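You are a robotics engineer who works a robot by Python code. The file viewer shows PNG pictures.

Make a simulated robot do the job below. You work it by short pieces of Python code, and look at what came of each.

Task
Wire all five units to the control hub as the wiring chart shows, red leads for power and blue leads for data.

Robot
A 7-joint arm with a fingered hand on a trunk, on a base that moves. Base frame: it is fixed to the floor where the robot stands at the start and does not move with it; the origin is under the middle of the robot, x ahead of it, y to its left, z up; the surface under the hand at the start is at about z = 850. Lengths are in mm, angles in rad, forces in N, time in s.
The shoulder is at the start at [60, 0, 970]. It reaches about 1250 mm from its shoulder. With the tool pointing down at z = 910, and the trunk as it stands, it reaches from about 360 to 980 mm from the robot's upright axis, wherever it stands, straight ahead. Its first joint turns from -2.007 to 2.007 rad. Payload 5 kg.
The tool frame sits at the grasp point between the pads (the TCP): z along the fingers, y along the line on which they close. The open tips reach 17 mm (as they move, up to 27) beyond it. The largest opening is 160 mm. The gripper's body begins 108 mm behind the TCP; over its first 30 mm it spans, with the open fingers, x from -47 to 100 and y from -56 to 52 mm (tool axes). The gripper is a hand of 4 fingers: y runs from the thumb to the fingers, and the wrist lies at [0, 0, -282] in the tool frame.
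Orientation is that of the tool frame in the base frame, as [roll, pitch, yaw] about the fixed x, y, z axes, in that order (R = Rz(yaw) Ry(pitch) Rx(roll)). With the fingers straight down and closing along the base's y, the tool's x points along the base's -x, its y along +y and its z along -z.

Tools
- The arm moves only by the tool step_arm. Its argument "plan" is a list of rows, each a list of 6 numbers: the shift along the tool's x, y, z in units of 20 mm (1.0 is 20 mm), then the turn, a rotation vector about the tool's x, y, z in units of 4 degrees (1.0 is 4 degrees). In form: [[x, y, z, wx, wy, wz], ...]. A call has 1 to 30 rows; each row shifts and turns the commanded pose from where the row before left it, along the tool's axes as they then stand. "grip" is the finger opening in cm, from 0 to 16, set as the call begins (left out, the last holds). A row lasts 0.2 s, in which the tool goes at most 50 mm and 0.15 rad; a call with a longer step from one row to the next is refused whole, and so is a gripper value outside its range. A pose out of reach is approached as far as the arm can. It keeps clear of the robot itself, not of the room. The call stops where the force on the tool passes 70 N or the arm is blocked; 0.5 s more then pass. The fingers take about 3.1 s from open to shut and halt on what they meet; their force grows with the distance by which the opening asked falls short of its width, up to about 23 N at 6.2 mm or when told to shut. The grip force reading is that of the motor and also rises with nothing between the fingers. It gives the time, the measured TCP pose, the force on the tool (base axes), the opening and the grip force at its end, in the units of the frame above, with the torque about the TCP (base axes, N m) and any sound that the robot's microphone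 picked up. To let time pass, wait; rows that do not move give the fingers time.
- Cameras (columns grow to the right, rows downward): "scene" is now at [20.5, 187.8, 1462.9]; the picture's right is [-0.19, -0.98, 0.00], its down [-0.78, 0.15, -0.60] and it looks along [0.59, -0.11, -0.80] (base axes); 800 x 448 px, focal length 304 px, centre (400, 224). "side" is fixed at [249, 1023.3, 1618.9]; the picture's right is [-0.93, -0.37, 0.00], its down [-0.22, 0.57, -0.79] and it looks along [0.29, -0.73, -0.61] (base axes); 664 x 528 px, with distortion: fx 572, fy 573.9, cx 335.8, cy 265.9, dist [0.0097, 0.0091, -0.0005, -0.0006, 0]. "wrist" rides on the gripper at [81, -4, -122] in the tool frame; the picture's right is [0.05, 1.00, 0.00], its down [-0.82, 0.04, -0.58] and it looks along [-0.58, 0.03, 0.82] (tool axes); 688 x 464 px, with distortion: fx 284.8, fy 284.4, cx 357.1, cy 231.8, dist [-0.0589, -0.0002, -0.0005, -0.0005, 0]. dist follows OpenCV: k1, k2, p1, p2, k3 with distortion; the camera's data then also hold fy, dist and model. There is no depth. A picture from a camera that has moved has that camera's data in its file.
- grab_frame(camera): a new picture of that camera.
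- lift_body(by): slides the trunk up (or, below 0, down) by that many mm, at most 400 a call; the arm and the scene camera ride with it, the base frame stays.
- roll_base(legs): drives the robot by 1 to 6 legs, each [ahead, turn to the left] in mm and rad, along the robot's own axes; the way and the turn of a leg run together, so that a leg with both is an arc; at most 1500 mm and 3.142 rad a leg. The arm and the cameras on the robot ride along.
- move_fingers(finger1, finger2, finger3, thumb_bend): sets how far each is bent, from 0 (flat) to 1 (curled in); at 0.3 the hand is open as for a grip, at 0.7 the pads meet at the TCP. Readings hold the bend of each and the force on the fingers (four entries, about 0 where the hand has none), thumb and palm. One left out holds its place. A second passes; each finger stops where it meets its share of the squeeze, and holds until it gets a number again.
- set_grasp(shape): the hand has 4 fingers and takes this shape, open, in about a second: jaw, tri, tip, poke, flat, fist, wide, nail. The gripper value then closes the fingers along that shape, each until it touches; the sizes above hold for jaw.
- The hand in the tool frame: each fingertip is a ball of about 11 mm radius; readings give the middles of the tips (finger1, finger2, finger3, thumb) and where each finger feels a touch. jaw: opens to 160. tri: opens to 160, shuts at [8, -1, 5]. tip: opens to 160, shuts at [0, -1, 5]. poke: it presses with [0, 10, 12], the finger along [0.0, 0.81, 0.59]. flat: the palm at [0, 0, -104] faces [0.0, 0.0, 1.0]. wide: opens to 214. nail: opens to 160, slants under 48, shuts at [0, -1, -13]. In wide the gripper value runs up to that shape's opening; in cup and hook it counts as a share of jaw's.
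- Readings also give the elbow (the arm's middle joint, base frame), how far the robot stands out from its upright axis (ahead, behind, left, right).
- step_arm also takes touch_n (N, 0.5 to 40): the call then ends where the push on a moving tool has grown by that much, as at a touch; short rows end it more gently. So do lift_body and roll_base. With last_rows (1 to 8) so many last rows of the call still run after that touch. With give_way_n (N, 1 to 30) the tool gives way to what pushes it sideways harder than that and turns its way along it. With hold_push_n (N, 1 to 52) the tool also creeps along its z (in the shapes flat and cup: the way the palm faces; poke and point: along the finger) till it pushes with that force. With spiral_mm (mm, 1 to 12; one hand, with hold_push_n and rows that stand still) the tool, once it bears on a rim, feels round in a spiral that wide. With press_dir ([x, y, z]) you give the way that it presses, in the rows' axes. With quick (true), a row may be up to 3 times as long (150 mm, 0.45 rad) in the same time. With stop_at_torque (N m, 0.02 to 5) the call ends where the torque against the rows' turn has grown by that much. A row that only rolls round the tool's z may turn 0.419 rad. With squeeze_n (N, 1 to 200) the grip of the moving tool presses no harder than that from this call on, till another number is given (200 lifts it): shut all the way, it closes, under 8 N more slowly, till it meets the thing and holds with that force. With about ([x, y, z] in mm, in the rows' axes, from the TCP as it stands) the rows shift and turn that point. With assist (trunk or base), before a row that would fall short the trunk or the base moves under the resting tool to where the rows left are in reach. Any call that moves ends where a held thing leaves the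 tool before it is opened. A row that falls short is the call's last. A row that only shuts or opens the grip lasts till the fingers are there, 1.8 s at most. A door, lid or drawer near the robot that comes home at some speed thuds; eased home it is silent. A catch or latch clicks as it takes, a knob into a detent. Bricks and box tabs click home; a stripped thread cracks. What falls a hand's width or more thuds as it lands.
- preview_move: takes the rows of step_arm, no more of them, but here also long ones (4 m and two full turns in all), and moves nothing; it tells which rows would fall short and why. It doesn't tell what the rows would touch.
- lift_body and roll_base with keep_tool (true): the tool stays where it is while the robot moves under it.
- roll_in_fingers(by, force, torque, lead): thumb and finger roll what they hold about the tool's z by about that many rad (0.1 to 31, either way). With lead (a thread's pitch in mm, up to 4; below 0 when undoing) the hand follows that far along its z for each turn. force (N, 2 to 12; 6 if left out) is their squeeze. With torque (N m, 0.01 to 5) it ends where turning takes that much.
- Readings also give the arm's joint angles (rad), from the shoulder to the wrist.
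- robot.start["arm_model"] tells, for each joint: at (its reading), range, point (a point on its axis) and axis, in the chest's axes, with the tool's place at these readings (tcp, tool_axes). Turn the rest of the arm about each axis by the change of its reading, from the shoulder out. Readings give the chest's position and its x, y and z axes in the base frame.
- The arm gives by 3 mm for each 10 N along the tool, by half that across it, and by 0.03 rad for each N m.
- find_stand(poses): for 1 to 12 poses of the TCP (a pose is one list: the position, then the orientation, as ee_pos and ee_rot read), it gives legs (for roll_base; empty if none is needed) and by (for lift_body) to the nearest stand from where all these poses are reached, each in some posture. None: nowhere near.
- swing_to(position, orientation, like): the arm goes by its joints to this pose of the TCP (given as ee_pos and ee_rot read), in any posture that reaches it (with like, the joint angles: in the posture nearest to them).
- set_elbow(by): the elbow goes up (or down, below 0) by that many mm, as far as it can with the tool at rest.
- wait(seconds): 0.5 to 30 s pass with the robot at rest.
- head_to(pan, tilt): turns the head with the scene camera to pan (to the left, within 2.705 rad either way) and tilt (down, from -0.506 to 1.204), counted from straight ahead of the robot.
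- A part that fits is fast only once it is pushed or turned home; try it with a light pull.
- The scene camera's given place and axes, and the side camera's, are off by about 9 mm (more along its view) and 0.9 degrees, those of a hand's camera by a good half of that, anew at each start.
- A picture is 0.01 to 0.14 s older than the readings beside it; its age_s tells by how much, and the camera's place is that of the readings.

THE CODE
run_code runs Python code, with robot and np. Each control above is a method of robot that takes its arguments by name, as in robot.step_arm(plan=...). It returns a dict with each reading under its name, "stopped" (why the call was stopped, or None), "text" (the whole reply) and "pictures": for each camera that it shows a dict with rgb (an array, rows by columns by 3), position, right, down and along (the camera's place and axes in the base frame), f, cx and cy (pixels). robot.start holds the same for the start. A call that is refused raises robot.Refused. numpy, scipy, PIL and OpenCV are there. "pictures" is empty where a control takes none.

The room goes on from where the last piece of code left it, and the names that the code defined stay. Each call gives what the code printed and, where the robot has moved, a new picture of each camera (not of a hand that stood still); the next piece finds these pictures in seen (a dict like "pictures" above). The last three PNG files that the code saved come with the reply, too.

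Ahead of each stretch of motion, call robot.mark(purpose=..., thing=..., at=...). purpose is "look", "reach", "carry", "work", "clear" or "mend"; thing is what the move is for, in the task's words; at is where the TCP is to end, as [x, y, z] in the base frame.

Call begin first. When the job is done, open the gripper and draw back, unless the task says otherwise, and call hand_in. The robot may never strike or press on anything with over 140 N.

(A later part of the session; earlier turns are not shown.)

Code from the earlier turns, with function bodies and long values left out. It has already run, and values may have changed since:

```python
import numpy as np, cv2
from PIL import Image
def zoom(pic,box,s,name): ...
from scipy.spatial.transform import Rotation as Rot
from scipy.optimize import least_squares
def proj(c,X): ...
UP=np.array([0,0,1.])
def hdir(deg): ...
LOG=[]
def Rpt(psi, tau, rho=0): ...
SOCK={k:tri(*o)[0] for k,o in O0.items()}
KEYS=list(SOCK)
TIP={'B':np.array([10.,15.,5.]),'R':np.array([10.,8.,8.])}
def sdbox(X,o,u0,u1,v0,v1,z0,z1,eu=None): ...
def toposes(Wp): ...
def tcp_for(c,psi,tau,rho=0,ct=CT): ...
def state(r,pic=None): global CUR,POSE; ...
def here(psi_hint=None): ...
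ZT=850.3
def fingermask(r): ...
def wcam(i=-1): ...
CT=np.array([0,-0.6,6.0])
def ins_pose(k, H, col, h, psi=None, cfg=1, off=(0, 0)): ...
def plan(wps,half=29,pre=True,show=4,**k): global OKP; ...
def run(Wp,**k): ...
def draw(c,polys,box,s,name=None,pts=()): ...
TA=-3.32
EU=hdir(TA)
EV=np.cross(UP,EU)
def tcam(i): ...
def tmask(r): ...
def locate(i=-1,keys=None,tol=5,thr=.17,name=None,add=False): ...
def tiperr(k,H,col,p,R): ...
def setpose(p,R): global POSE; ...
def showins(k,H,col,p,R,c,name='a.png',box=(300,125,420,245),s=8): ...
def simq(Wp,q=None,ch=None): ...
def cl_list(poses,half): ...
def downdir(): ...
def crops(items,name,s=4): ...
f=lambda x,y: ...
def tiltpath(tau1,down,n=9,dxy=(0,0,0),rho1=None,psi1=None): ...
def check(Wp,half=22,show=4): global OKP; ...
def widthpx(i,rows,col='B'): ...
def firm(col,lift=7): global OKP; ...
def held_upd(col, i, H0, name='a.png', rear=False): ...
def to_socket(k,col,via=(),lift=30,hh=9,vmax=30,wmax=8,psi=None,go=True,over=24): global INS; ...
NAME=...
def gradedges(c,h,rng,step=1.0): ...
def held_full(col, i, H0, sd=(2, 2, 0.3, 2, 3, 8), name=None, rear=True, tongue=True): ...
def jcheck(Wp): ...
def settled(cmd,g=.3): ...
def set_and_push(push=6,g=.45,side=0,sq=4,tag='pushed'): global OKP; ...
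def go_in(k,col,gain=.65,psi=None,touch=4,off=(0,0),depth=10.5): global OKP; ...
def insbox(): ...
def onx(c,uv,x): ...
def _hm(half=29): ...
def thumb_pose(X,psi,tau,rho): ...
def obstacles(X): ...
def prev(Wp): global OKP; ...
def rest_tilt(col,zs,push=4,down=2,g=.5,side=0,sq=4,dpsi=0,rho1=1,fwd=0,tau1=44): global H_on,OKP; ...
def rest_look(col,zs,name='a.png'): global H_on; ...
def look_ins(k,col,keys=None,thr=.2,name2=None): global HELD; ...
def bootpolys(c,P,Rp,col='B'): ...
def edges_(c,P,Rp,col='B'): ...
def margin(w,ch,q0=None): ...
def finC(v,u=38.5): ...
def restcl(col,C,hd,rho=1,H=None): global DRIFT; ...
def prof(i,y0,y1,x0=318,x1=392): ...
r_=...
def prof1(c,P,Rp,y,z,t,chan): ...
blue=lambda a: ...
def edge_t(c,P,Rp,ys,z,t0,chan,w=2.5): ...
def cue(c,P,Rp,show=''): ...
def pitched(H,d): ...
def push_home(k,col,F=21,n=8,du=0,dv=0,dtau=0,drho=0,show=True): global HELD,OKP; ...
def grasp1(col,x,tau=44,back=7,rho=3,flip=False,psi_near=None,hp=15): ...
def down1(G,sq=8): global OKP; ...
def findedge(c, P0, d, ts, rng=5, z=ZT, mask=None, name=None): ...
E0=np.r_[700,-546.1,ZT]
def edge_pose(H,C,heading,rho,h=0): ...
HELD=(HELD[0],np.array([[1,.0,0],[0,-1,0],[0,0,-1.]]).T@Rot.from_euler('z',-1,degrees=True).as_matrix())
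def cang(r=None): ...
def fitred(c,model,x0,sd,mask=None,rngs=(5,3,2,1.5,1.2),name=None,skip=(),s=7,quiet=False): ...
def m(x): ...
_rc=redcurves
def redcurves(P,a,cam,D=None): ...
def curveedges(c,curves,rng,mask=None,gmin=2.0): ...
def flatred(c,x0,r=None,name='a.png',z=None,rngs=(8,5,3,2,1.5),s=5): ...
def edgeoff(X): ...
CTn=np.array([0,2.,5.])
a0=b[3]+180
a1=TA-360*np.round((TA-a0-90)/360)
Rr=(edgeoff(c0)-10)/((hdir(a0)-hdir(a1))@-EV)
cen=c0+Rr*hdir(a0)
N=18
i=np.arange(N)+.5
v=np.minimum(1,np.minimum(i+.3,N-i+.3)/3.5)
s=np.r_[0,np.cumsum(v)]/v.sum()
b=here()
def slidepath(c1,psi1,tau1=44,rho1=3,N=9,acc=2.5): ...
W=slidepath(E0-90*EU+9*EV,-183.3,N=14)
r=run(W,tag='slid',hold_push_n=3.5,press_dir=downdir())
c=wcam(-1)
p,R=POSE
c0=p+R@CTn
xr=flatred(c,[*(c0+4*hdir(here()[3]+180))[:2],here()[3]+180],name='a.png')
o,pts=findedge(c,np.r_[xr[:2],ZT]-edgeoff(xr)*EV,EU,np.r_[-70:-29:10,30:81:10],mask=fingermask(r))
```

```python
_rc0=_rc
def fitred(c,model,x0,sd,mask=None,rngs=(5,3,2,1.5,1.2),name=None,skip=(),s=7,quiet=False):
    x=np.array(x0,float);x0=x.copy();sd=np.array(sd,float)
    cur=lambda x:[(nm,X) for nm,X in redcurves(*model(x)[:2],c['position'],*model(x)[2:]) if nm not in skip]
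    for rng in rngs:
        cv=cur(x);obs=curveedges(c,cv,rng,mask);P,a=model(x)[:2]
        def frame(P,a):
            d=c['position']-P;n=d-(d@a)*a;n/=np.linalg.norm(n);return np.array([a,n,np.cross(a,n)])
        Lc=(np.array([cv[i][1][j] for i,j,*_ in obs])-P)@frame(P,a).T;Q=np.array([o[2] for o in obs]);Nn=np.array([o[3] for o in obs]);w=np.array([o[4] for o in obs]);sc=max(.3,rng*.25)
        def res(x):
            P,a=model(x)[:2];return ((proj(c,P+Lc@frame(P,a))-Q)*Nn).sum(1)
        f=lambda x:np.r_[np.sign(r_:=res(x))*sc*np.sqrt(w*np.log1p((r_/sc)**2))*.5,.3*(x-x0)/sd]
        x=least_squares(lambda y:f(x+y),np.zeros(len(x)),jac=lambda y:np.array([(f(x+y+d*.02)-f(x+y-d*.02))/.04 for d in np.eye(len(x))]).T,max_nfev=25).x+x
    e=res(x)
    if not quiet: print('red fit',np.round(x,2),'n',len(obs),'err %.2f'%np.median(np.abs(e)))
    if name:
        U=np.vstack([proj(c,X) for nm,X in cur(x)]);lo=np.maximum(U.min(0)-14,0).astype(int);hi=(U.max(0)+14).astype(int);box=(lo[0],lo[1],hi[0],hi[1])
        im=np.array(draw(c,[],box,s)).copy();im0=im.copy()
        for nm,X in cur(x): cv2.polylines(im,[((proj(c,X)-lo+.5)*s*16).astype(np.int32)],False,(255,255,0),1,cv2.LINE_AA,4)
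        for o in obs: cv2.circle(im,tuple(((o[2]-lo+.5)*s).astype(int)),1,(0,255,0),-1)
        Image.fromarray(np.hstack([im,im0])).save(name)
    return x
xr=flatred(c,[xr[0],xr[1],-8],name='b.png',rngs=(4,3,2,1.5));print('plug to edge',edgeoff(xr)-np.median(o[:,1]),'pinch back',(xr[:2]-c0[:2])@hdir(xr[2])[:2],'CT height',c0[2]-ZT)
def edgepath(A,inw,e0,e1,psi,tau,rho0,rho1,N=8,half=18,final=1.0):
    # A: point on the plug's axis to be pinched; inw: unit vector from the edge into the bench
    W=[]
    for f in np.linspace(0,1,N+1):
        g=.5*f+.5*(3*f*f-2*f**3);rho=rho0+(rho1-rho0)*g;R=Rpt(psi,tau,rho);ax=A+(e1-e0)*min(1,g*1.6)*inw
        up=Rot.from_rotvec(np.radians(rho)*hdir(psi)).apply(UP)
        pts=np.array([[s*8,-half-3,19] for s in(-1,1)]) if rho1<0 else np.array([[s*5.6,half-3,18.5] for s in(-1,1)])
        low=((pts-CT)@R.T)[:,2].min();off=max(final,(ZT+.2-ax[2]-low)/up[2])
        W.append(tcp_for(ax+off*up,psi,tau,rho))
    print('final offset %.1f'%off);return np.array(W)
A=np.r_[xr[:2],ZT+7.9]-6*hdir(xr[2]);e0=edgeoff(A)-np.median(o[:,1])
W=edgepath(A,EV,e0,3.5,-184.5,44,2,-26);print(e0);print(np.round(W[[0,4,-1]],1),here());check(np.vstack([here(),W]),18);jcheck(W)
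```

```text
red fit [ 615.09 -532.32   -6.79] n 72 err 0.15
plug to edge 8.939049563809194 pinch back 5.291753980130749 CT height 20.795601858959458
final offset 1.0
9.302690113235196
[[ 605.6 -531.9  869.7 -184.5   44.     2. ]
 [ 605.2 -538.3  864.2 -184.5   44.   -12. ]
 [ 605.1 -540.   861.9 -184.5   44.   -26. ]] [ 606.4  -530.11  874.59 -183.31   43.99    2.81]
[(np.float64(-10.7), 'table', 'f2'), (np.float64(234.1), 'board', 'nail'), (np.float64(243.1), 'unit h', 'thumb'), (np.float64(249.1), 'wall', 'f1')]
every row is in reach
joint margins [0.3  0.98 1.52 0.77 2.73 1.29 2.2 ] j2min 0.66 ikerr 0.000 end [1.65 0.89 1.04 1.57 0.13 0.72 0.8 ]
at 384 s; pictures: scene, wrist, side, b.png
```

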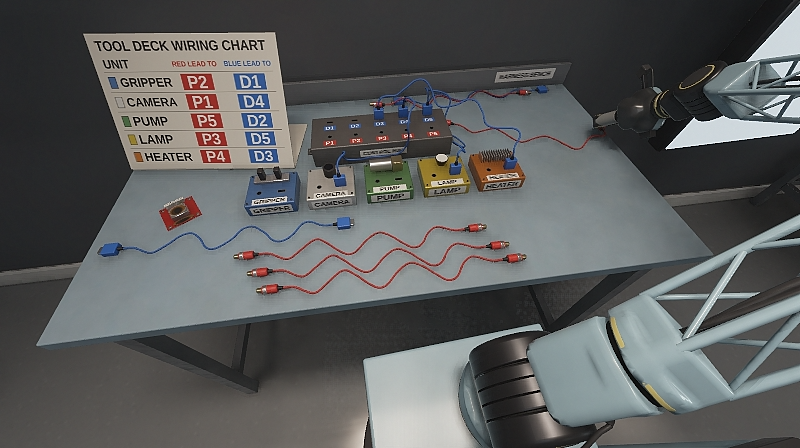

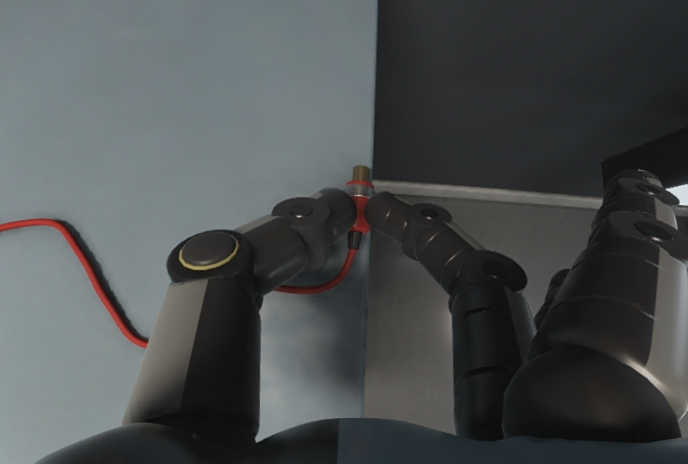

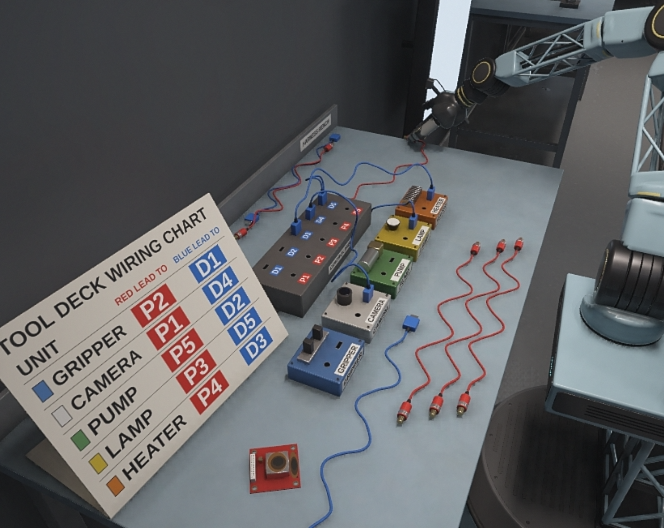

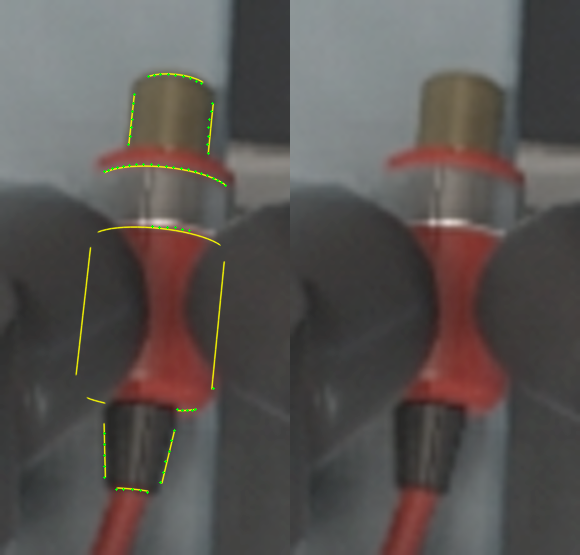

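```python
VR=(E0-SOCK['P3'])@EV;print(VR)
_obs1=obstacles
def obstacles(X):
    o=_obs1(X);o['table']=sdbox(X,SOCK['P3'],-425,262,VR,690,ZT-30,ZT);return o
b=here();Wp=np.vstack([b,b+(W[0]-b)*.25,b+(W[0]-b)*.65,W,W[-1]]);OKP=True;print(cl_list(toposes(Wp),18)[:2])
robot.mark(purpose='work',thing='red lead: pinch its plug at the middle, at the bench edge',at=W[-1,:3].round().tolist())
r=run(Wp,tag='edge',grip=1.4,squeeze_n=4);cang()
zoom(LOG[-1]['wrist'],(280,130,430,270),5,'a.png')
```

```text
-646.8122083654787
[(np.float64(-0.2), 'table', 'nail'), (np.float64(234.1), 'board', 'nail')]
t 386.8 stop None pos [ 605.9 -540.2  859.6] psi/tau/roll [175.3  44.2 -26. ] F [-0.4  0.7  1.9] open 13.6 gf 0.1
  bend [0.01, 0.65, 0.01, 0.67] ff [0.0, 2.1, 0.0, 0.0, 4.4, 0.0] tips [0.0, 19.8, 6.4] [0.4, -16.7, 3.7] q [1.64 0.89 1.04 1.58 0.15 0.71 0.79]
  miss [-0.36 -0.29 -1.15 -0.14  0.3  -0.16] []
contact [([0.9, -8.3, 1.1], 9.7), ([-1.6, 10.6, -0.9], 9.8)] ff [0.0, 2.1, 0.0, 0.0, 4.4, 0.0] F [-0.4, 0.7, 1.9] z 859.6 gap 36.5
at 387 s; pictures: scene, wrist, side, a.png
```

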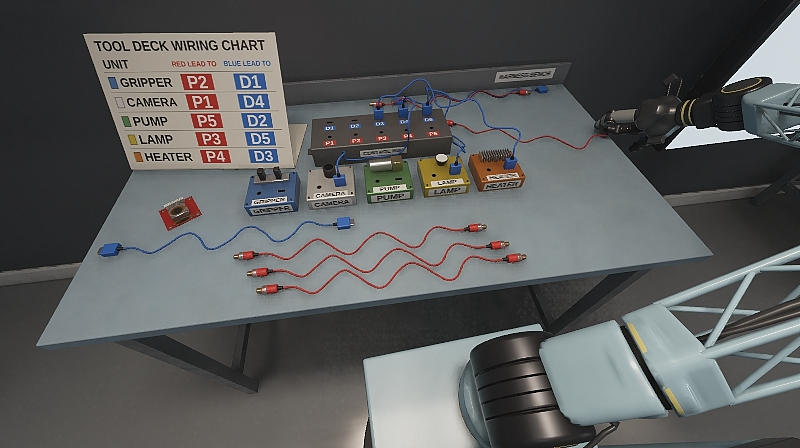

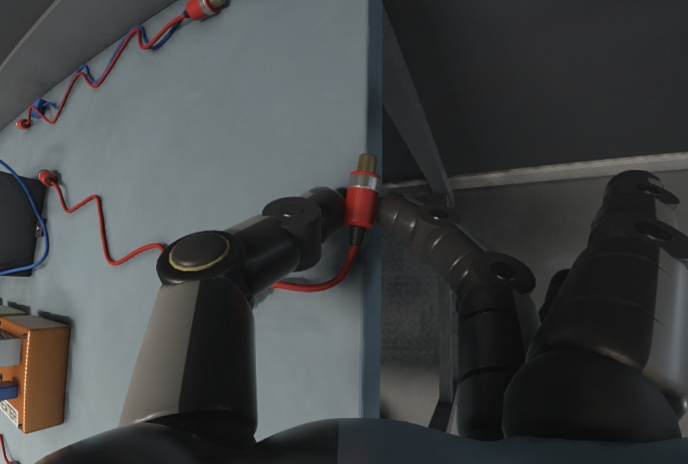

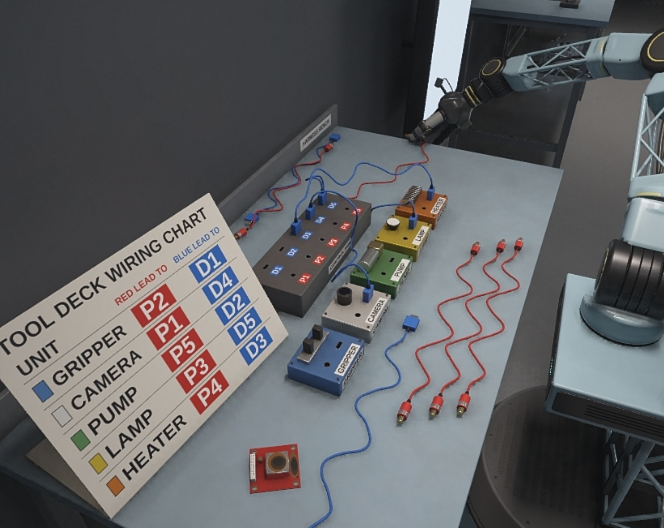

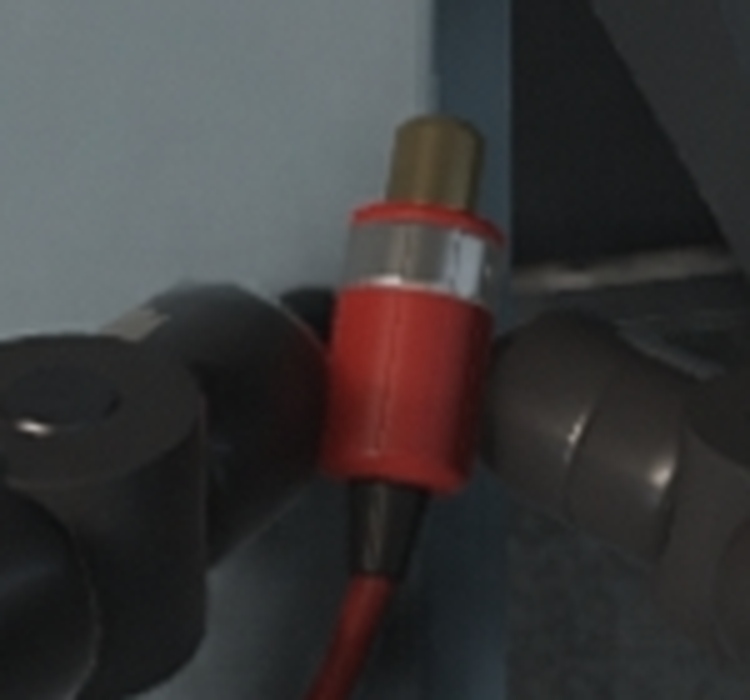

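```python
def heldred(i=-1,H0=None,name='a.png',sd=(3,2,2,8,8),rngs=(5,3,2,1.5,1.2),s=6):
    # plug in the tool frame: along, sideways, depth, yaw, pitch about the pinch
    c=tcam(i);r=LOG[i]['r'];H0=H0 or HELD
    def mH(v):
        Rr=H0[1]@Rot.from_rotvec(np.radians([0,v[4],v[3]])).as_matrix();o=H0[1].T@(CT-H0[0]);return CT+H0[1]@v[:3]-Rr@o,Rr
    v=fitred(c,lambda v:(mH(v)[0],mH(v)[1][:,0]),np.zeros(5),sd,mask=tmask(r),name=name,skip=('ringside',),rngs=rngs,s=s)
    P,Rr=mH(v);a=Rr[:,0];w=np.array([0,-1.,0]);w-=(w@a)*a;w/=np.linalg.norm(w);Rr=np.array([a,w,np.cross(a,w)]).T
    print('held',P,'axis',a,'tilt %.1f yaw %.1f'%(np.degrees(np.arctan2(a[2],abs(a[0]))),np.degrees(np.arcsin(a[1]))),'tips',[np.round(Rr.T@(np.array(r['fingertips'][k])-P),1) for k in(1,3)]);return P,Rr
def H_nom(tau=44,back=6,y=0.):
    t=np.radians(abs(tau));a=np.array([np.sign(tau)*np.cos(t),0,np.sin(t)]);w=np.array([0,-1.,0]);return np.array([0,y,5.])+back*a,np.array([a,w,np.cross(a,w)]).T
H_on=heldred(-1,H_nom(44,7,2.5),name=None)
r=firm('R',lift=10);cang()
HELD=heldred(-1,H_on)
```

```text
red fit [-0.96  0.67  2.91 -6.06 -1.2 ] n 90 err 0.14
held [6.18 2.47 6.74] axis [0.73 0.11 0.68] tilt 42.8 yaw 6.1 tips [array([ -2.9, -17.7,  -3.9]), array([-8.3, 18.4, -1.7])]
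t 389.7 stop None pos [ 605.7 -541.4  869.3] psi/tau/roll [175.2  44.2 -25.9] F [ 0.02 -0.21 -0.05] open 125.4 gf 19.9
  bend [0.06, 0.67, 0.04, 0.68] ff [0.0, 20.0, 0.0, 0.0, 19.9, 0.0] tips [0.8, 18.3, 6.4] [-0.6, -15.5, 2.9] q [1.64 0.88 1.04 1.57 0.15 0.72 0.8 ]
[None, [1.5, 11.0, 6.1], None, [-0.5, -5.7, 3.0]]
contact [([0.7, -7.3, -0.3], 6.0), ([0.1, 9.8, 0.1], 0.8)] ff [0.0, 20.0, 0.0, 0.0, 19.9, 0.0] F [-0.2, 0.9, -0.3] z 869.3 gap 33.8
red fit [-0.16 -0.08 -0.47  2.34 -0.83] n 94 err 0.12
held [5.85 2.32 6.96] axis [0.74 0.06 0.67] tilt 42.0 yaw 3.7 tips [array([ -3.1, -16.2,  -3. ]), array([-8.7, 17.3, -1.3])]
at 390 s; pictures: scene, wrist, side, a.png
```

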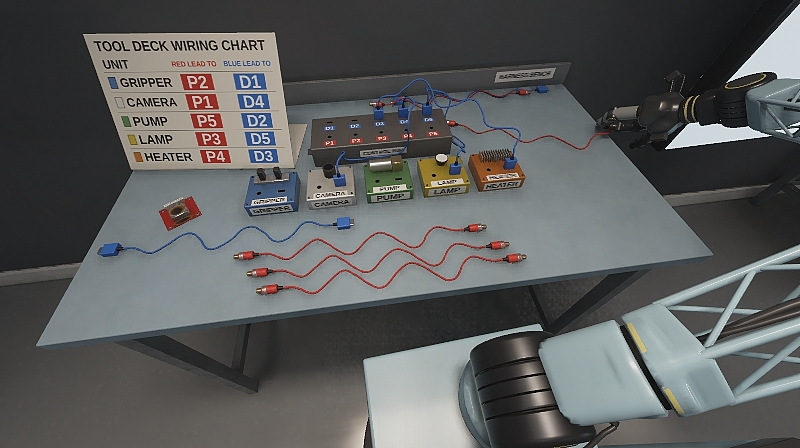

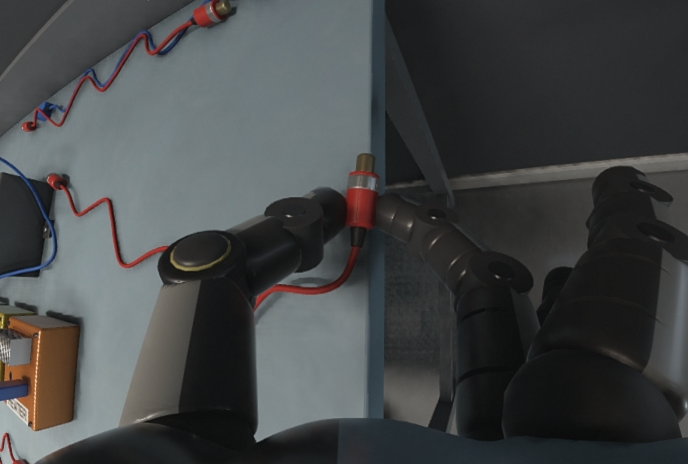

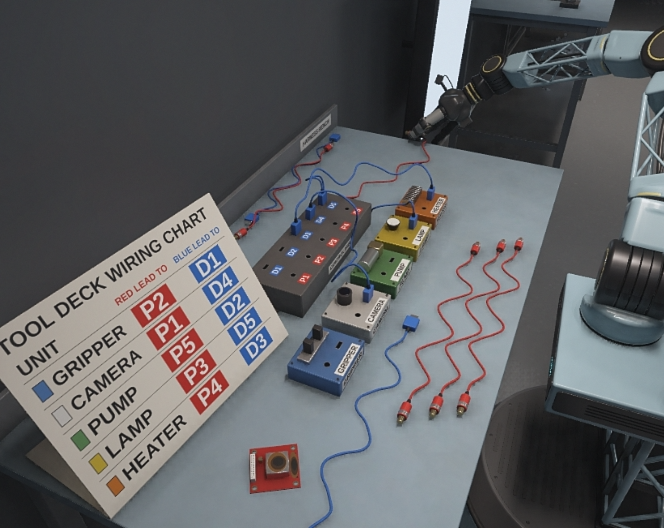

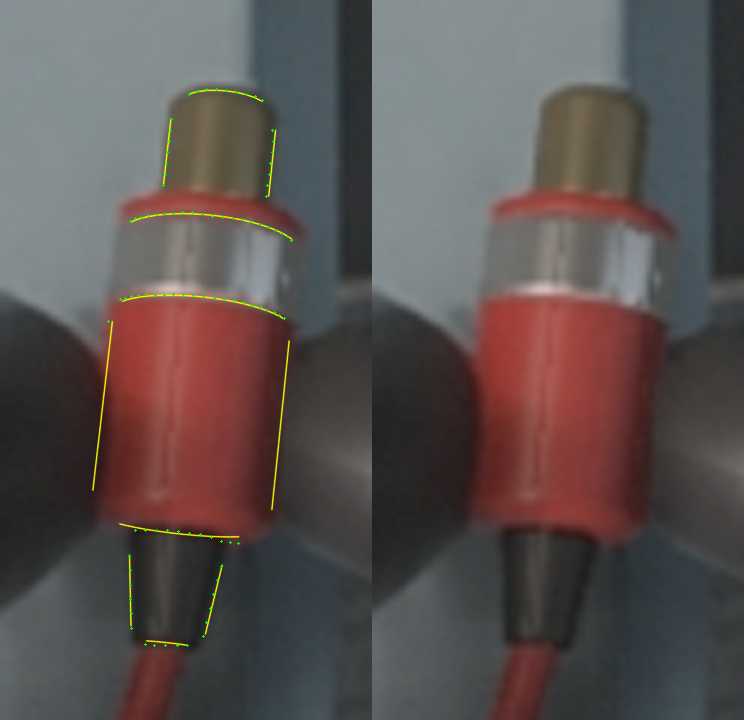

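```python
_hm0=_hm
def ins_scan(k,H,psis,h=-9.8,half=18,dt=0):
    for ps in psis:
        I=ins_pose(k,H,'R',h,psi=ps);I=tcp_for(I[:3]+Rpt(*I[3:])@CT,I[3],I[4]-dt*np.sign(I[4]),I[5])
        l=[(float(a),b,c) for a,b,c in cl_list(toposes([I]),half)[:3]];print(k,ps,np.round(I[3:],0),l)
for k in('lP','pP','hP'):
    ins_scan(k,HELD,(-40,-25,-10,10,25,60,90,120))
print('13 deg more upright')
for k in('lP',):
    ins_scan(k,HELD,(-40,-25,-10,10,25,60,90,120),dt=13)
```

```text
lP -40 [-40. -48.  -4.] [(-20.8, 'feat p', 'f1'), (-9.6, 'unit p', 'f1'), (6.1, 'unit l', 'nail')]
lP -25 [-25. -48.  -4.] [(-9.6, 'unit p', 'f1'), (-1.1, 'feat p', 'f1'), (3.7, 'plug lD', 'thumb')]
lP -10 [-10. -48.  -4.] [(-9.6, 'unit p', 'f1'), (-1.3, 'plug lD', 'thumb'), (6.1, 'unit l', 'nail')]
lP 10 [-350.  -48.   -4.] [(-5.6, 'plug lD', 'thumb'), (2.3, 'head', 'nail'), (6.1, 'unit l', 'nail')]
lP 25 [-335.  -48.   -4.] [(-5.3, 'plug lD', 'thumb'), (1.7, 'head', 'thumb'), (6.1, 'unit l', 'nail')]
lP 60 [-300.  -48.   -4.] [(-0.7, 'head', 'thumb'), (4.7, 'plug lD', 'thumb'), (6.1, 'unit l', 'nail')]
lP 90 [-270.  -48.   -4.] [(2.8, 'head', 'thumb'), (6.1, 'unit l', 'nail'), (6.6, 'feat h', 'cam')]
lP 120 [-240.  -48.   -4.] [(2.9, 'plug lD', 'f2'), (6.1, 'unit l', 'nail'), (11.2, 'head', 'thumb')]
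pP -40 [-40. -48.  -4.] [(-21.5, 'lens', 'f1'), (-9.6, 'unit c', 'f1'), (-5.6, 'plug cD', 'f1')]
pP -25 [-25. -48.  -4.] [(-9.6, 'unit c', 'f1'), (0.5, 'lens', 'f1'), (1.0, 'plug cD', 'f1')]
pP -10 [-10. -48.  -4.] [(-9.6, 'unit c', 'f1'), (6.1, 'unit p', 'nail'), (9.6, 'feat p', 'f2')]
pP 10 [-350.  -48.   -4.] [(2.6, 'feat p', 'nail'), (6.1, 'unit p', 'nail'), (10.5, 'unit c', 'f1')]
pP 25 [-335.  -48.   -4.] [(-1.4, 'feat p', 'nail'), (6.1, 'unit p', 'nail'), (27.0, 'table', 'f1')]
pP 60 [-300.  -48.   -4.] [(-7.6, 'feat p', 'thumb'), (6.1, 'unit p', 'nail'), (26.8, 'unit l', 'cam')]
pP 90 [-270.  -48.   -4.] [(-10.5, 'feat p', 'thumb'), (6.1, 'unit p', 'nail'), (8.3, 'head', 'cam')]
pP 120 [-240.  -48.   -4.] [(-10.5, 'feat p', 'thumb'), (5.0, 'hub', 'cam'), (6.1, 'unit p', 'nail')]
hP -40 [-40. -48.  -4.] [(-20.7, 'head', 'f1'), (-9.6, 'unit l', 'f1'), (-5.6, 'plug lD', 'f1')]
hP -25 [-25. -48.  -4.] [(-9.6, 'unit l', 'f1'), (-0.0, 'head', 'f1'), (1.1, 'plug lD', 'f1')]
hP -10 [-10. -48.  -4.] [(-9.6, 'unit l', 'f1'), (-1.6, 'plug hD', 'thumb'), (6.1, 'unit h', 'nail')]
hP 10 [-350.  -48.   -4.] [(-5.8, 'plug hD', 'thumb'), (2.9, 'feat h', 'nail'), (6.1, 'unit h', 'nail')]
hP 25 [-335.  -48.   -4.] [(-5.5, 'plug hD', 'thumb'), (-0.0, 'feat h', 'nail'), (6.1, 'unit h', 'nail')]
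hP 60 [-300.  -48.   -4.] [(-4.6, 'feat h', 'thumb'), (4.9, 'plug hD', 'thumb'), (6.1, 'unit h', 'nail')]
hP 90 [-270.  -48.   -4.] [(-5.4, 'feat h', 'thumb'), (6.1, 'unit h', 'nail'), (21.7, 'plug hD', 'f2')]
hP 120 [-240.  -48.   -4.] [(-3.2, 'feat h', 'thumb'), (2.4, 'plug hD', 'f2'), (6.1, 'unit h', 'nail')]
13 deg more upright
lP -40 [-40. -35.  -4.] [(-21.7, 'feat p', 'f1'), (-1.9, 'unit p', 'f1'), (5.4, 'unit l', 'nail')]
lP -25 [-25. -35.  -4.] [(-1.9, 'unit p', 'f1'), (0.0, 'feat p', 'f1'), (3.0, 'plug lD', 'thumb')]
lP -10 [-10. -35.  -4.] [(-1.9, 'unit p', 'f1'), (-1.4, 'plug lD', 'thumb'), (5.4, 'unit l', 'nail')]
lP 10 [-350.  -35.   -4.] [(-3.2, 'plug lD', 'thumb'), (2.4, 'head', 'nail'), (5.4, 'unit l', 'nail')]
lP 25 [-335.  -35.   -4.] [(-2.3, 'plug lD', 'thumb'), (1.7, 'head', 'thumb'), (5.4, 'unit l', 'nail')]
lP 60 [-300.  -35.   -4.] [(0.2, 'head', 'thumb'), (5.4, 'unit l', 'nail'), (10.0, 'plug lD', 'thumb')]
lP 90 [-270.  -35.   -4.] [(5.4, 'unit l', 'nail'), (5.7, 'head', 'thumb'), (24.3, 'plug lD', 'thumb')]
lP 120 [-240.  -35.   -4.] [(5.4, 'unit l', 'nail'), (7.1, 'plug lD', 'f2'), (15.3, 'head', 'thumb')]
at 390 s; pictures: none, as the robot has not moved
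```

```python
HELD=(HELD[0]+.6*np.array([-.67,0,.74]),HELD[1])
via=[np.r_[595,-575,888,-187,44,-23],np.r_[510,-690,905,-203,44,-13],np.r_[300,-735,950,-235,44,-4],np.r_[45,-620,1050,-262,44,0],np.r_[185,-400,1030,-262,10,-2],np.r_[360,-120,1000,-260,-35,-4]]
INS=ins_pose('lP',HELD,'R',9,psi=100);INS[3]+=360*np.round((-260-INS[3])/360);print(INS)
Wp=plan(via+[INS+[-22,0,40,0,0,0],INS+[0,0,8,0,0,0]],18,vmax=42,wmax=8,blend=50,acc=3.5)
Wp=np.vstack([Wp]+[INS+[0,0,z,0,0,0] for z in(4.5,2,.6,0)]);jcheck(Wp);Q,E=simq(Wp);print(np.round(Q[::4],2))
```

```text
[ 486.24    3.93  929.37 -260.    -48.04   -3.72]
clear: table/f2 3.8@0, table/nail 11.6@0, table/thumb 12.1@0, plug lD/f2 26.6@39
39 rows; every row is in reach
joint margins [0.   0.03 1.42 0.46 2.34 0.43 0.47] j2min -0.29 ikerr 0.000 end [1.3  0.41 1.1  2.04 0.46 1.23 2.52]
[[ 1.65  0.88  1.04  1.57  0.16  0.72  0.8 ]
 [ 1.71  0.8   0.98  1.55  0.13  0.65  0.82]
 [ 1.84  0.59  0.88  1.7   0.15  0.42  0.94]
 [ 1.9   0.32  0.69  1.88  0.18  0.29  1.14]
 [ 1.95  0.02  0.5   2.05  0.42  0.35  1.05]
 [ 1.95 -0.19  0.42  2.11  0.23  0.62  1.35]
 [ 1.91 -0.28  0.57  2.09  0.18  1.07  1.59]
 [ 1.82 -0.26  0.72  2.07  0.27  1.41  1.79]
 [ 1.72 -0.12  0.94  2.08  0.44  1.57  2.05]
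 [ 1.48  0.23  1.15  2.06  0.52  1.38  2.43]
 [ 1.3   0.4   1.1   2.04  0.46  1.24  2.53]]
at 390 s; pictures: scene, wrist, side
```

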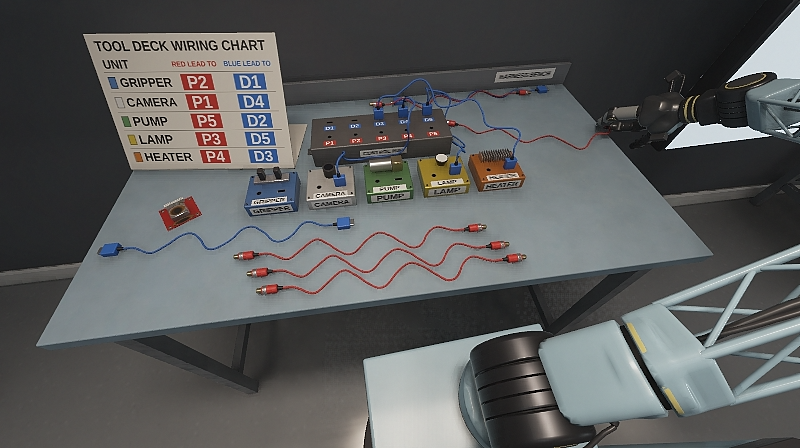

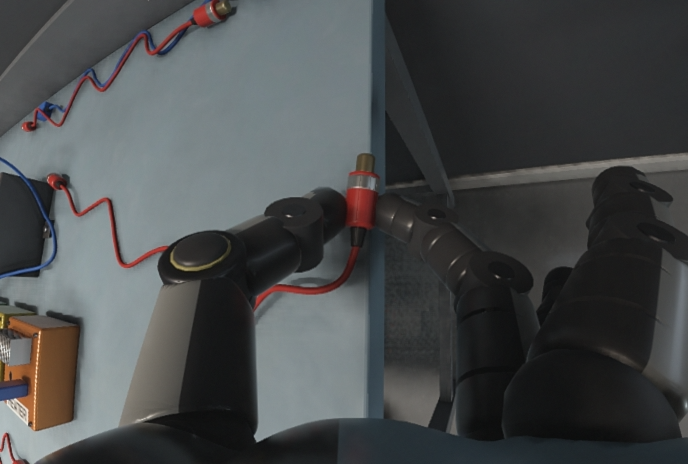

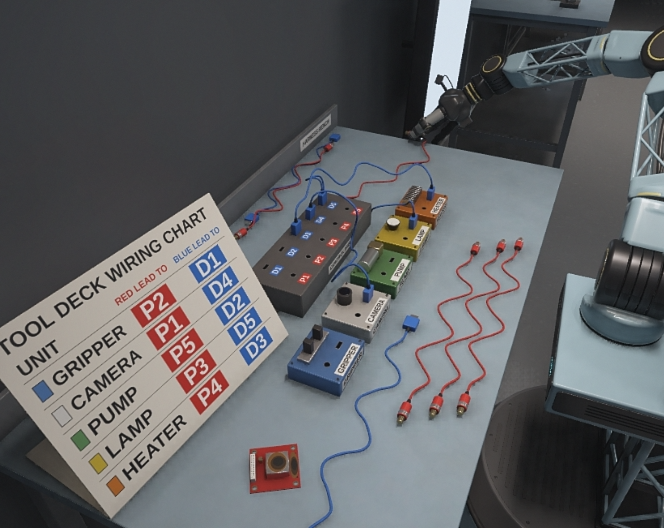

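```python
via=[np.r_[595,-575,888,-187,44,-23],np.r_[510,-690,905,-203,44,-13],np.r_[300,-745,945,-235,42,-4],np.r_[50,-680,1020,-262,30,0]]
Wp=plan(via,18,vmax=40,wmax=8,blend=50,acc=3.5);jcheck(Wp)
robot.mark(purpose='carry',thing='red lead: draw it out from behind the hub',at=Wp[-1,:3].round().tolist())
r=run(Wp,tag='drawn out');cang()
HELD=heldred(-1,HELD,name=None)
```

```text
clear: table/f2 3.8@0, table/nail 11.6@0, table/thumb 12.1@0, table/f3 57.5@0
20 rows; every row is in reach
joint margins [0.07 0.43 1.53 0.71 2.71 1.28 1.54] j2min 0.11 ikerr 0.000 end [1.89 0.11 0.37 1.84 0.01 0.67 1.47]
t 394.2 stop None pos [  47.8 -685.2 1022.4] psi/tau/roll [98.2 30.3  0.2] F [ 0.4 -0.4 -0.1] open 126.3 gf 19.9
  bend [0.05, 0.67, 0.02, 0.68] ff [0.1, 19.8, 0.1, 0.0, 19.8, 0.0] tips [0.8, 18.3, 6.4] [-0.6, -15.5, 2.9] q [1.68 0.11 0.16 1.83 0.06 0.67 1.42]
  miss [-0.45 -4.06  2.2   0.33  0.3   0.32] []
contact [([-1.3, -7.7, -0.3], 9.8), ([0.6, 9.3, -0.4], 4.4)] ff [0.1, 19.8, 0.1, 0.0, 19.8, 0.0] F [0.4, -0.4, -0.1] z 1022.4 gap 33.8
red fit [ 0.22  0.19  0.27  2.87 -0.51] n 84 err 0.18
held [5.92 1.89 7.41] axis [0.75 0.01 0.66] tilt 41.4 yaw 0.8 tips [array([ -4.3, -16.5,  -2.6]), array([-8.1, 17.3, -0.9])]
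at 394 s; pictures: scene, wrist, side
```

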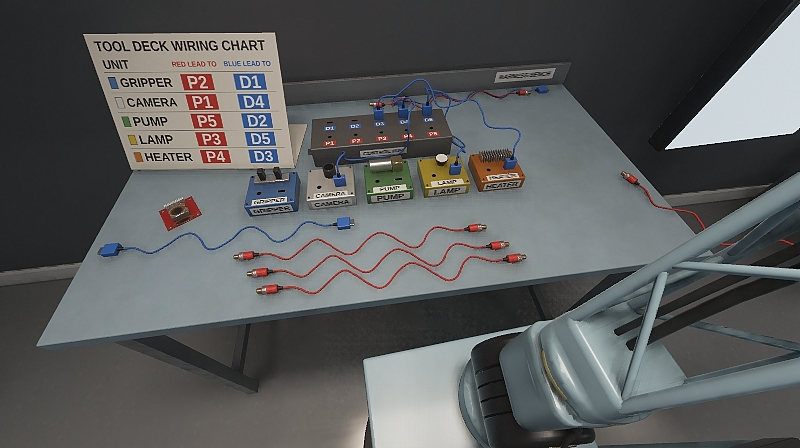

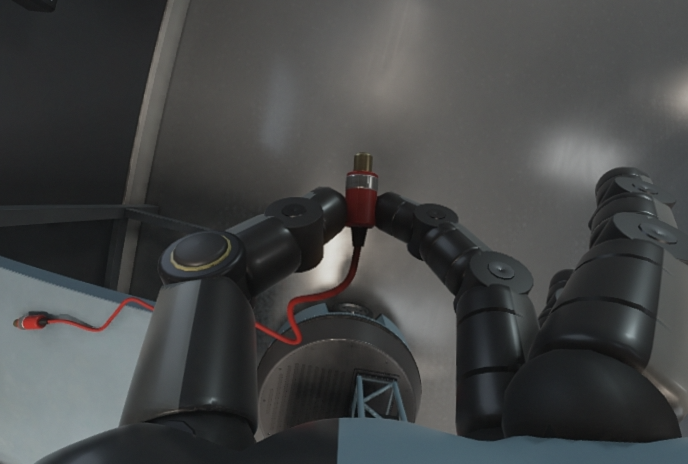

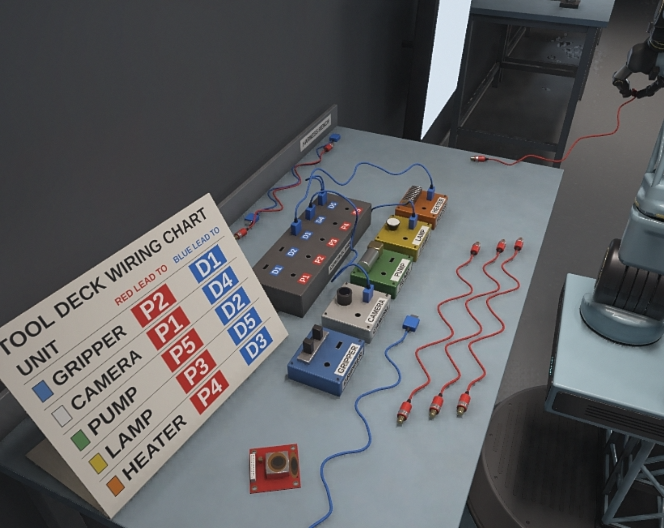

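```python
def look_red(k,keys=None,thr=.2,sd=(2,1.5,1,4,6),s=6,name2=None):
    global HELD
    p,R,c=locate(-1,keys or KEYS,thr=thr);setpose(p,R);HELD=heldred(-1,HELD,name=name2,sd=sd,rngs=(3,2,1.5,1.2))
    e=tiperr(k,HELD,'R',p,R);showins(k,HELD,'R',p,R,c,s=s,box=insbox());return e
INS=ins_pose('lP',HELD,'R',9,psi=100);INS[3]+=360*np.round((-260-INS[3])/360);print(INS)
via=[np.r_[270,-490,1015,-262,8,0],np.r_[385,-160,1000,-260,-22,0],np.r_[410,-20,985,-260,-42,-1]]
Wp=plan(via+[INS+[-8,2,30,0,0,0],INS+[0,0,8,0,0,0]],18,vmax=42,wmax=8,blend=45,acc=3.5)
Wp=np.vstack([Wp]+[INS+[0,0,z,0,0,0] for z in(4.5,2,.6,0)]);jcheck(Wp)
robot.mark(purpose='carry',thing='red lead to socket LAMP power',at=INS[:3].round().tolist())
r=run(Wp,tag='hover lP');cang()
e=look_red('lP',name2='b.png')
```

```text
[ 486.22    4.16  929.6  -260.    -48.55   -0.85]
clear: head/thumb 26.2@24, plug lD/f2 27.7@24, head/nail 31.1@24, feat h/cam 31.6@24
24 rows; every row is in reach
joint margins [0.27 0.27 1.86 0.48 2.27 0.51 0.57] j2min -0.04 ikerr 0.000 end [0.99 0.3  0.71 2.02 0.57 1.34 2.43]
t 400.2 stop None pos [487.3   3.8 932.5] psi/tau/roll [ 99.8 -48.7  -1.1] F [-0.2 -1.9 -0.2] open 126.2 gf 19.6
  bend [0.05, 0.67, 0.02, 0.68] ff [0.1, 19.8, 0.0, 0.0, 19.7, 0.1] tips [0.8, 18.3, 6.4] [-0.6, -15.5, 2.9] q [1.09 0.33 0.84 2.02 0.54 1.32 2.47]
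  miss [ 2.86 -0.55  5.04 -0.24 -0.18 -0.32] []
contact [([-0.7, -8.2, -0.2], 5.1), ([0.5, 8.9, -0.4], 4.1)] ff [0.1, 19.8, 0.0, 0.0, 19.7, 0.1] F [-0.2, -1.9, -0.2] z 932.5 gap 33.8
locate [ 1.25 -0.09 -1.44 -2.42  1.36  1.64] {'D2': (np.float64(0.07), [-0.1, 0.0]), 'P2': (np.float64(0.14), [3.4, 0.5]), 'P3': (np.float64(0.09), [-0.1, -0.1]), 'P4': (np.float64(0.07), [-0.0, -0.1]), 'pD': (np.float64(0.08), [0.0, 0.0]), 'lP': (np.float64(0.16), [-0.0, 0.1])}
red fit [ 0.26  0.19  0.24  1.12 -2.76] n 54 err 0.24
held [6.38 1.6  7.14] axis [ 0.78 -0.    0.63] tilt 38.7 yaw -0.3 tips [array([ -4.9, -16.7,  -2.9]), array([-8. , 17.1, -1.1])]
tip rel. socket (u,v,h) [ 3.01 -3.33 14.23] lean u,v [ 1.86 -2.09] yaw -76.8
at 400 s; pictures: scene, wrist, side, b.png, a.png
```

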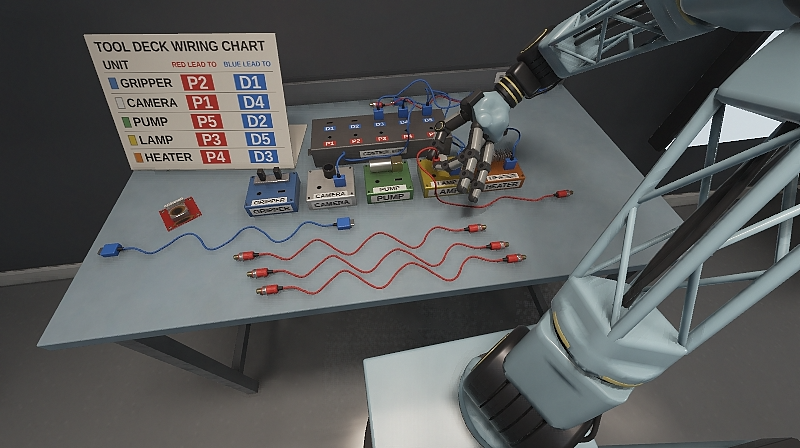

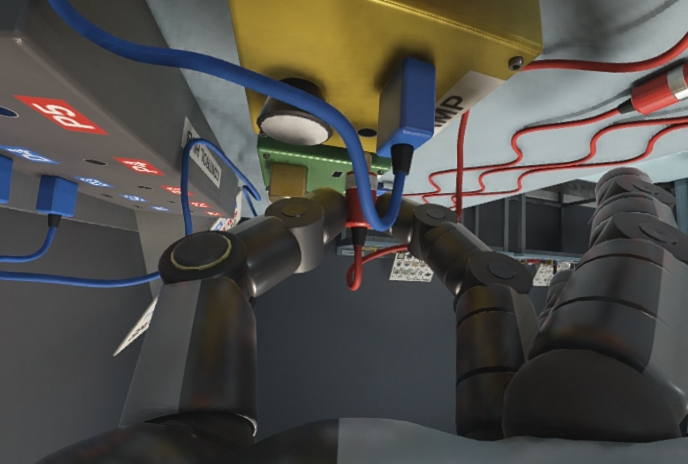

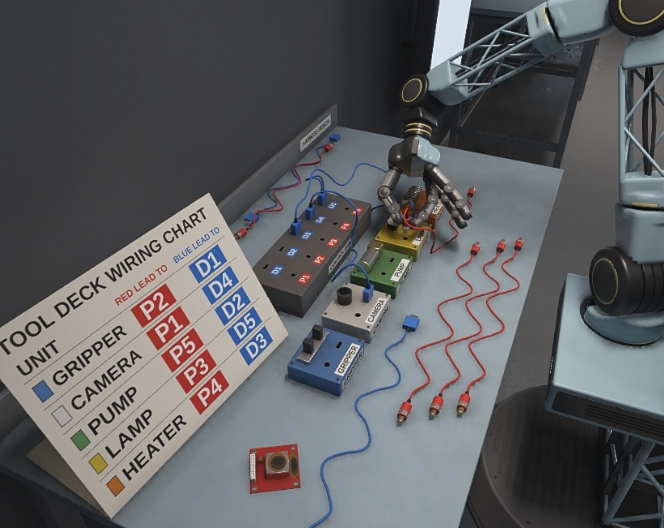

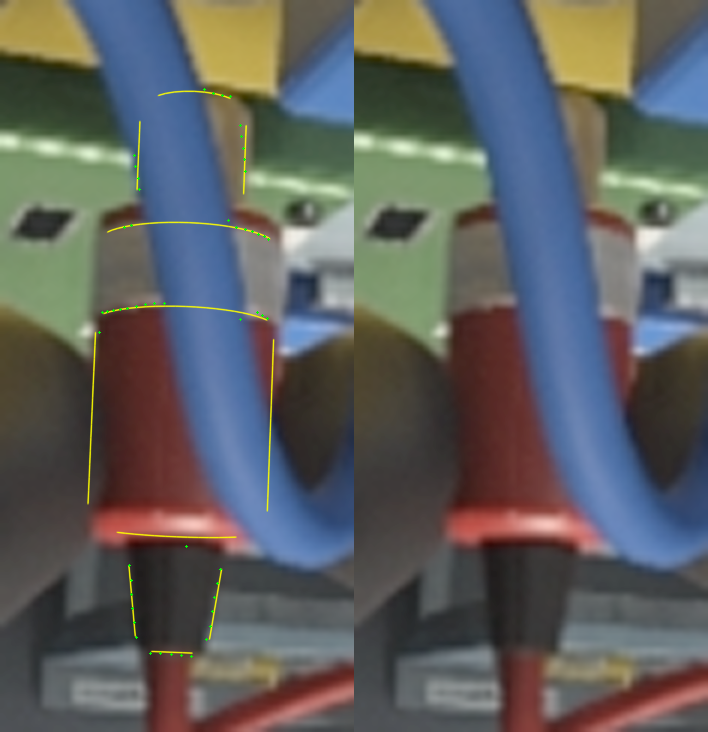

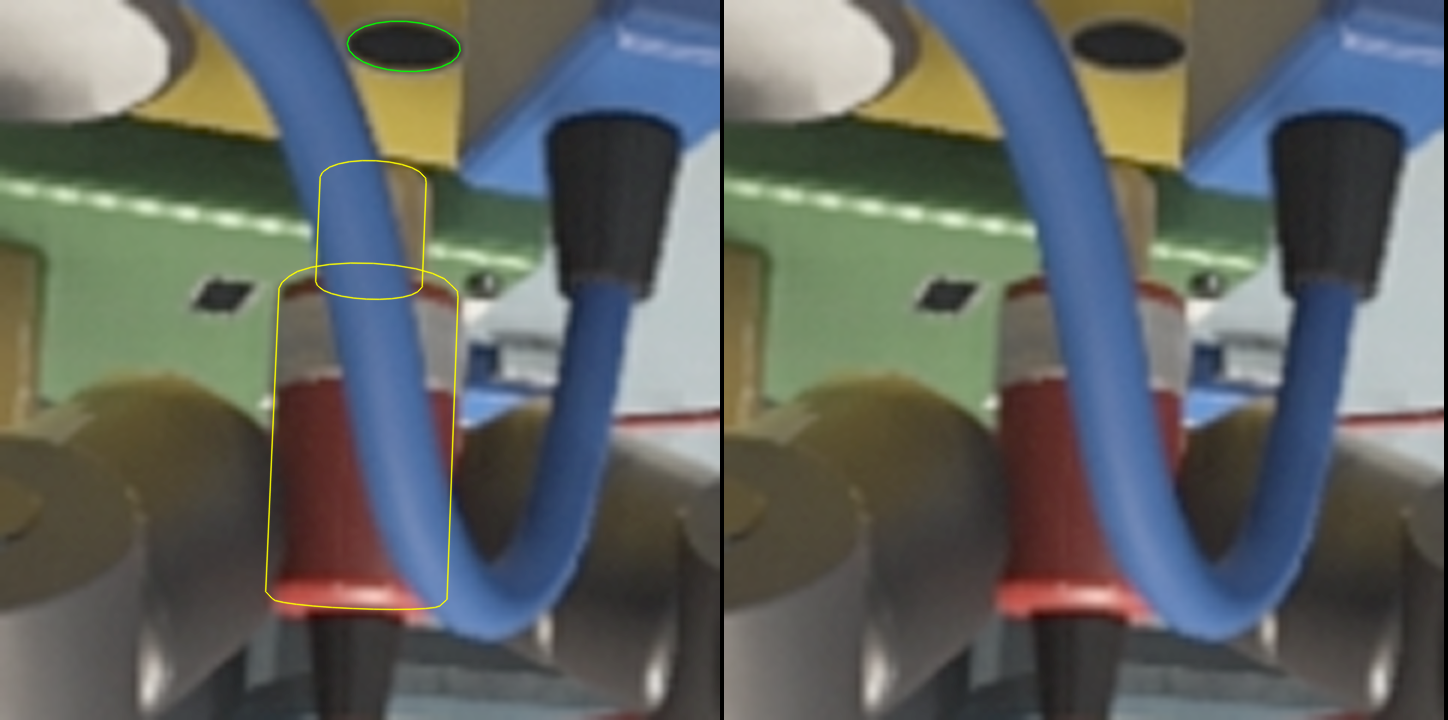

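```python
def near(k,col,psi,h=3.5,gain=.75,off=(0,0),n=4):
    global OKP,INS
    v=here();b=v.copy();b[:3]=gain*v[:3]+(1-gain)*INS[:3]
    T=ins_pose(k,HELD,col,h,psi=psi,off=off);T[3]+=360*np.round((b[3]-T[3])/360);print('correction',np.round(T-b,1),cl_list(toposes([T+[0,0,-h-TIP[col][0],0,0,0]]),18)[:3])
    s=np.array([0,.35,.7,.92,1,1]) if n==4 else np.r_[np.linspace(0,1,n+1),1];OKP=True
    robot.mark(purpose='work',thing={'B':'blue lead','R':'red lead'}[col]+' into socket '+NAME.get(k,k),at=(T[:3]-[0,0,h+9]).round().tolist())
    r=run(b+np.outer(s,T-b),tag='near '+k);INS=T;return r
r=near('lP','R',100,off=(.3,0));cang()
e=look_red('lP',keys=[q for q in KEYS if q!='P2'],name2='b.png')
```

```text
correction [-1.1  1.7 -9.5  0.2 -2.5  1.3] [(np.float64(-1.6), 'feat h', 'cam'), (np.float64(3.6), 'head', 'thumb'), (np.float64(6.0), 'unit l', 'nail')]
t 401.5 stop None pos [485.9   5.6 925. ] psi/tau/roll [ 99.8 -51.2   0.3] F [-0.7 -0.2  0.1] open 126.2 gf 19.9
  bend [0.05, 0.67, 0.02, 0.68] ff [0.0, 19.6, 0.0, 0.1, 19.7, 0.0] tips [0.8, 18.3, 6.4] [-0.6, -15.5, 2.9] q [1.09 0.37 0.85 2.02 0.54 1.32 2.48]
  miss [ 1.23  1.69 -0.2  -0.26  0.1   0.01] []
contact [([-0.5, -8.6, -0.4], 4.3), ([0.4, 9.8, 0.5], 3.7)] ff [0.0, 19.6, 0.0, 0.1, 19.7, 0.0] F [-0.7, -0.2, 0.1] z 925.0 gap 33.8
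locate [ 1.05  1.56 -1.75 -1.27  4.08  2.05] {'P3': (np.float64(0.07), [0.3, 0.0]), 'P4': (np.float64(0.07), [-0.2, -0.1]), 'lP': (np.float64(0.13), [0.0, 0.2])}
red fit [-0.12 -0.15  0.41  0.29 -0.67] n 51 err 0.15
held [6.56 1.73 6.68] axis [ 0.79 -0.01  0.62] tilt 38.0 yaw -0.6 tips [array([ -4.9, -16.5,  -3.3]), array([-7.8, 17.3, -1.4])]
tip rel. socket (u,v,h) [ 0.27 -1.04  5.24] lean u,v [ 0.3  -0.66] yaw -76.7
at 402 s; pictures: scene, wrist, side, b.png, a.png
```

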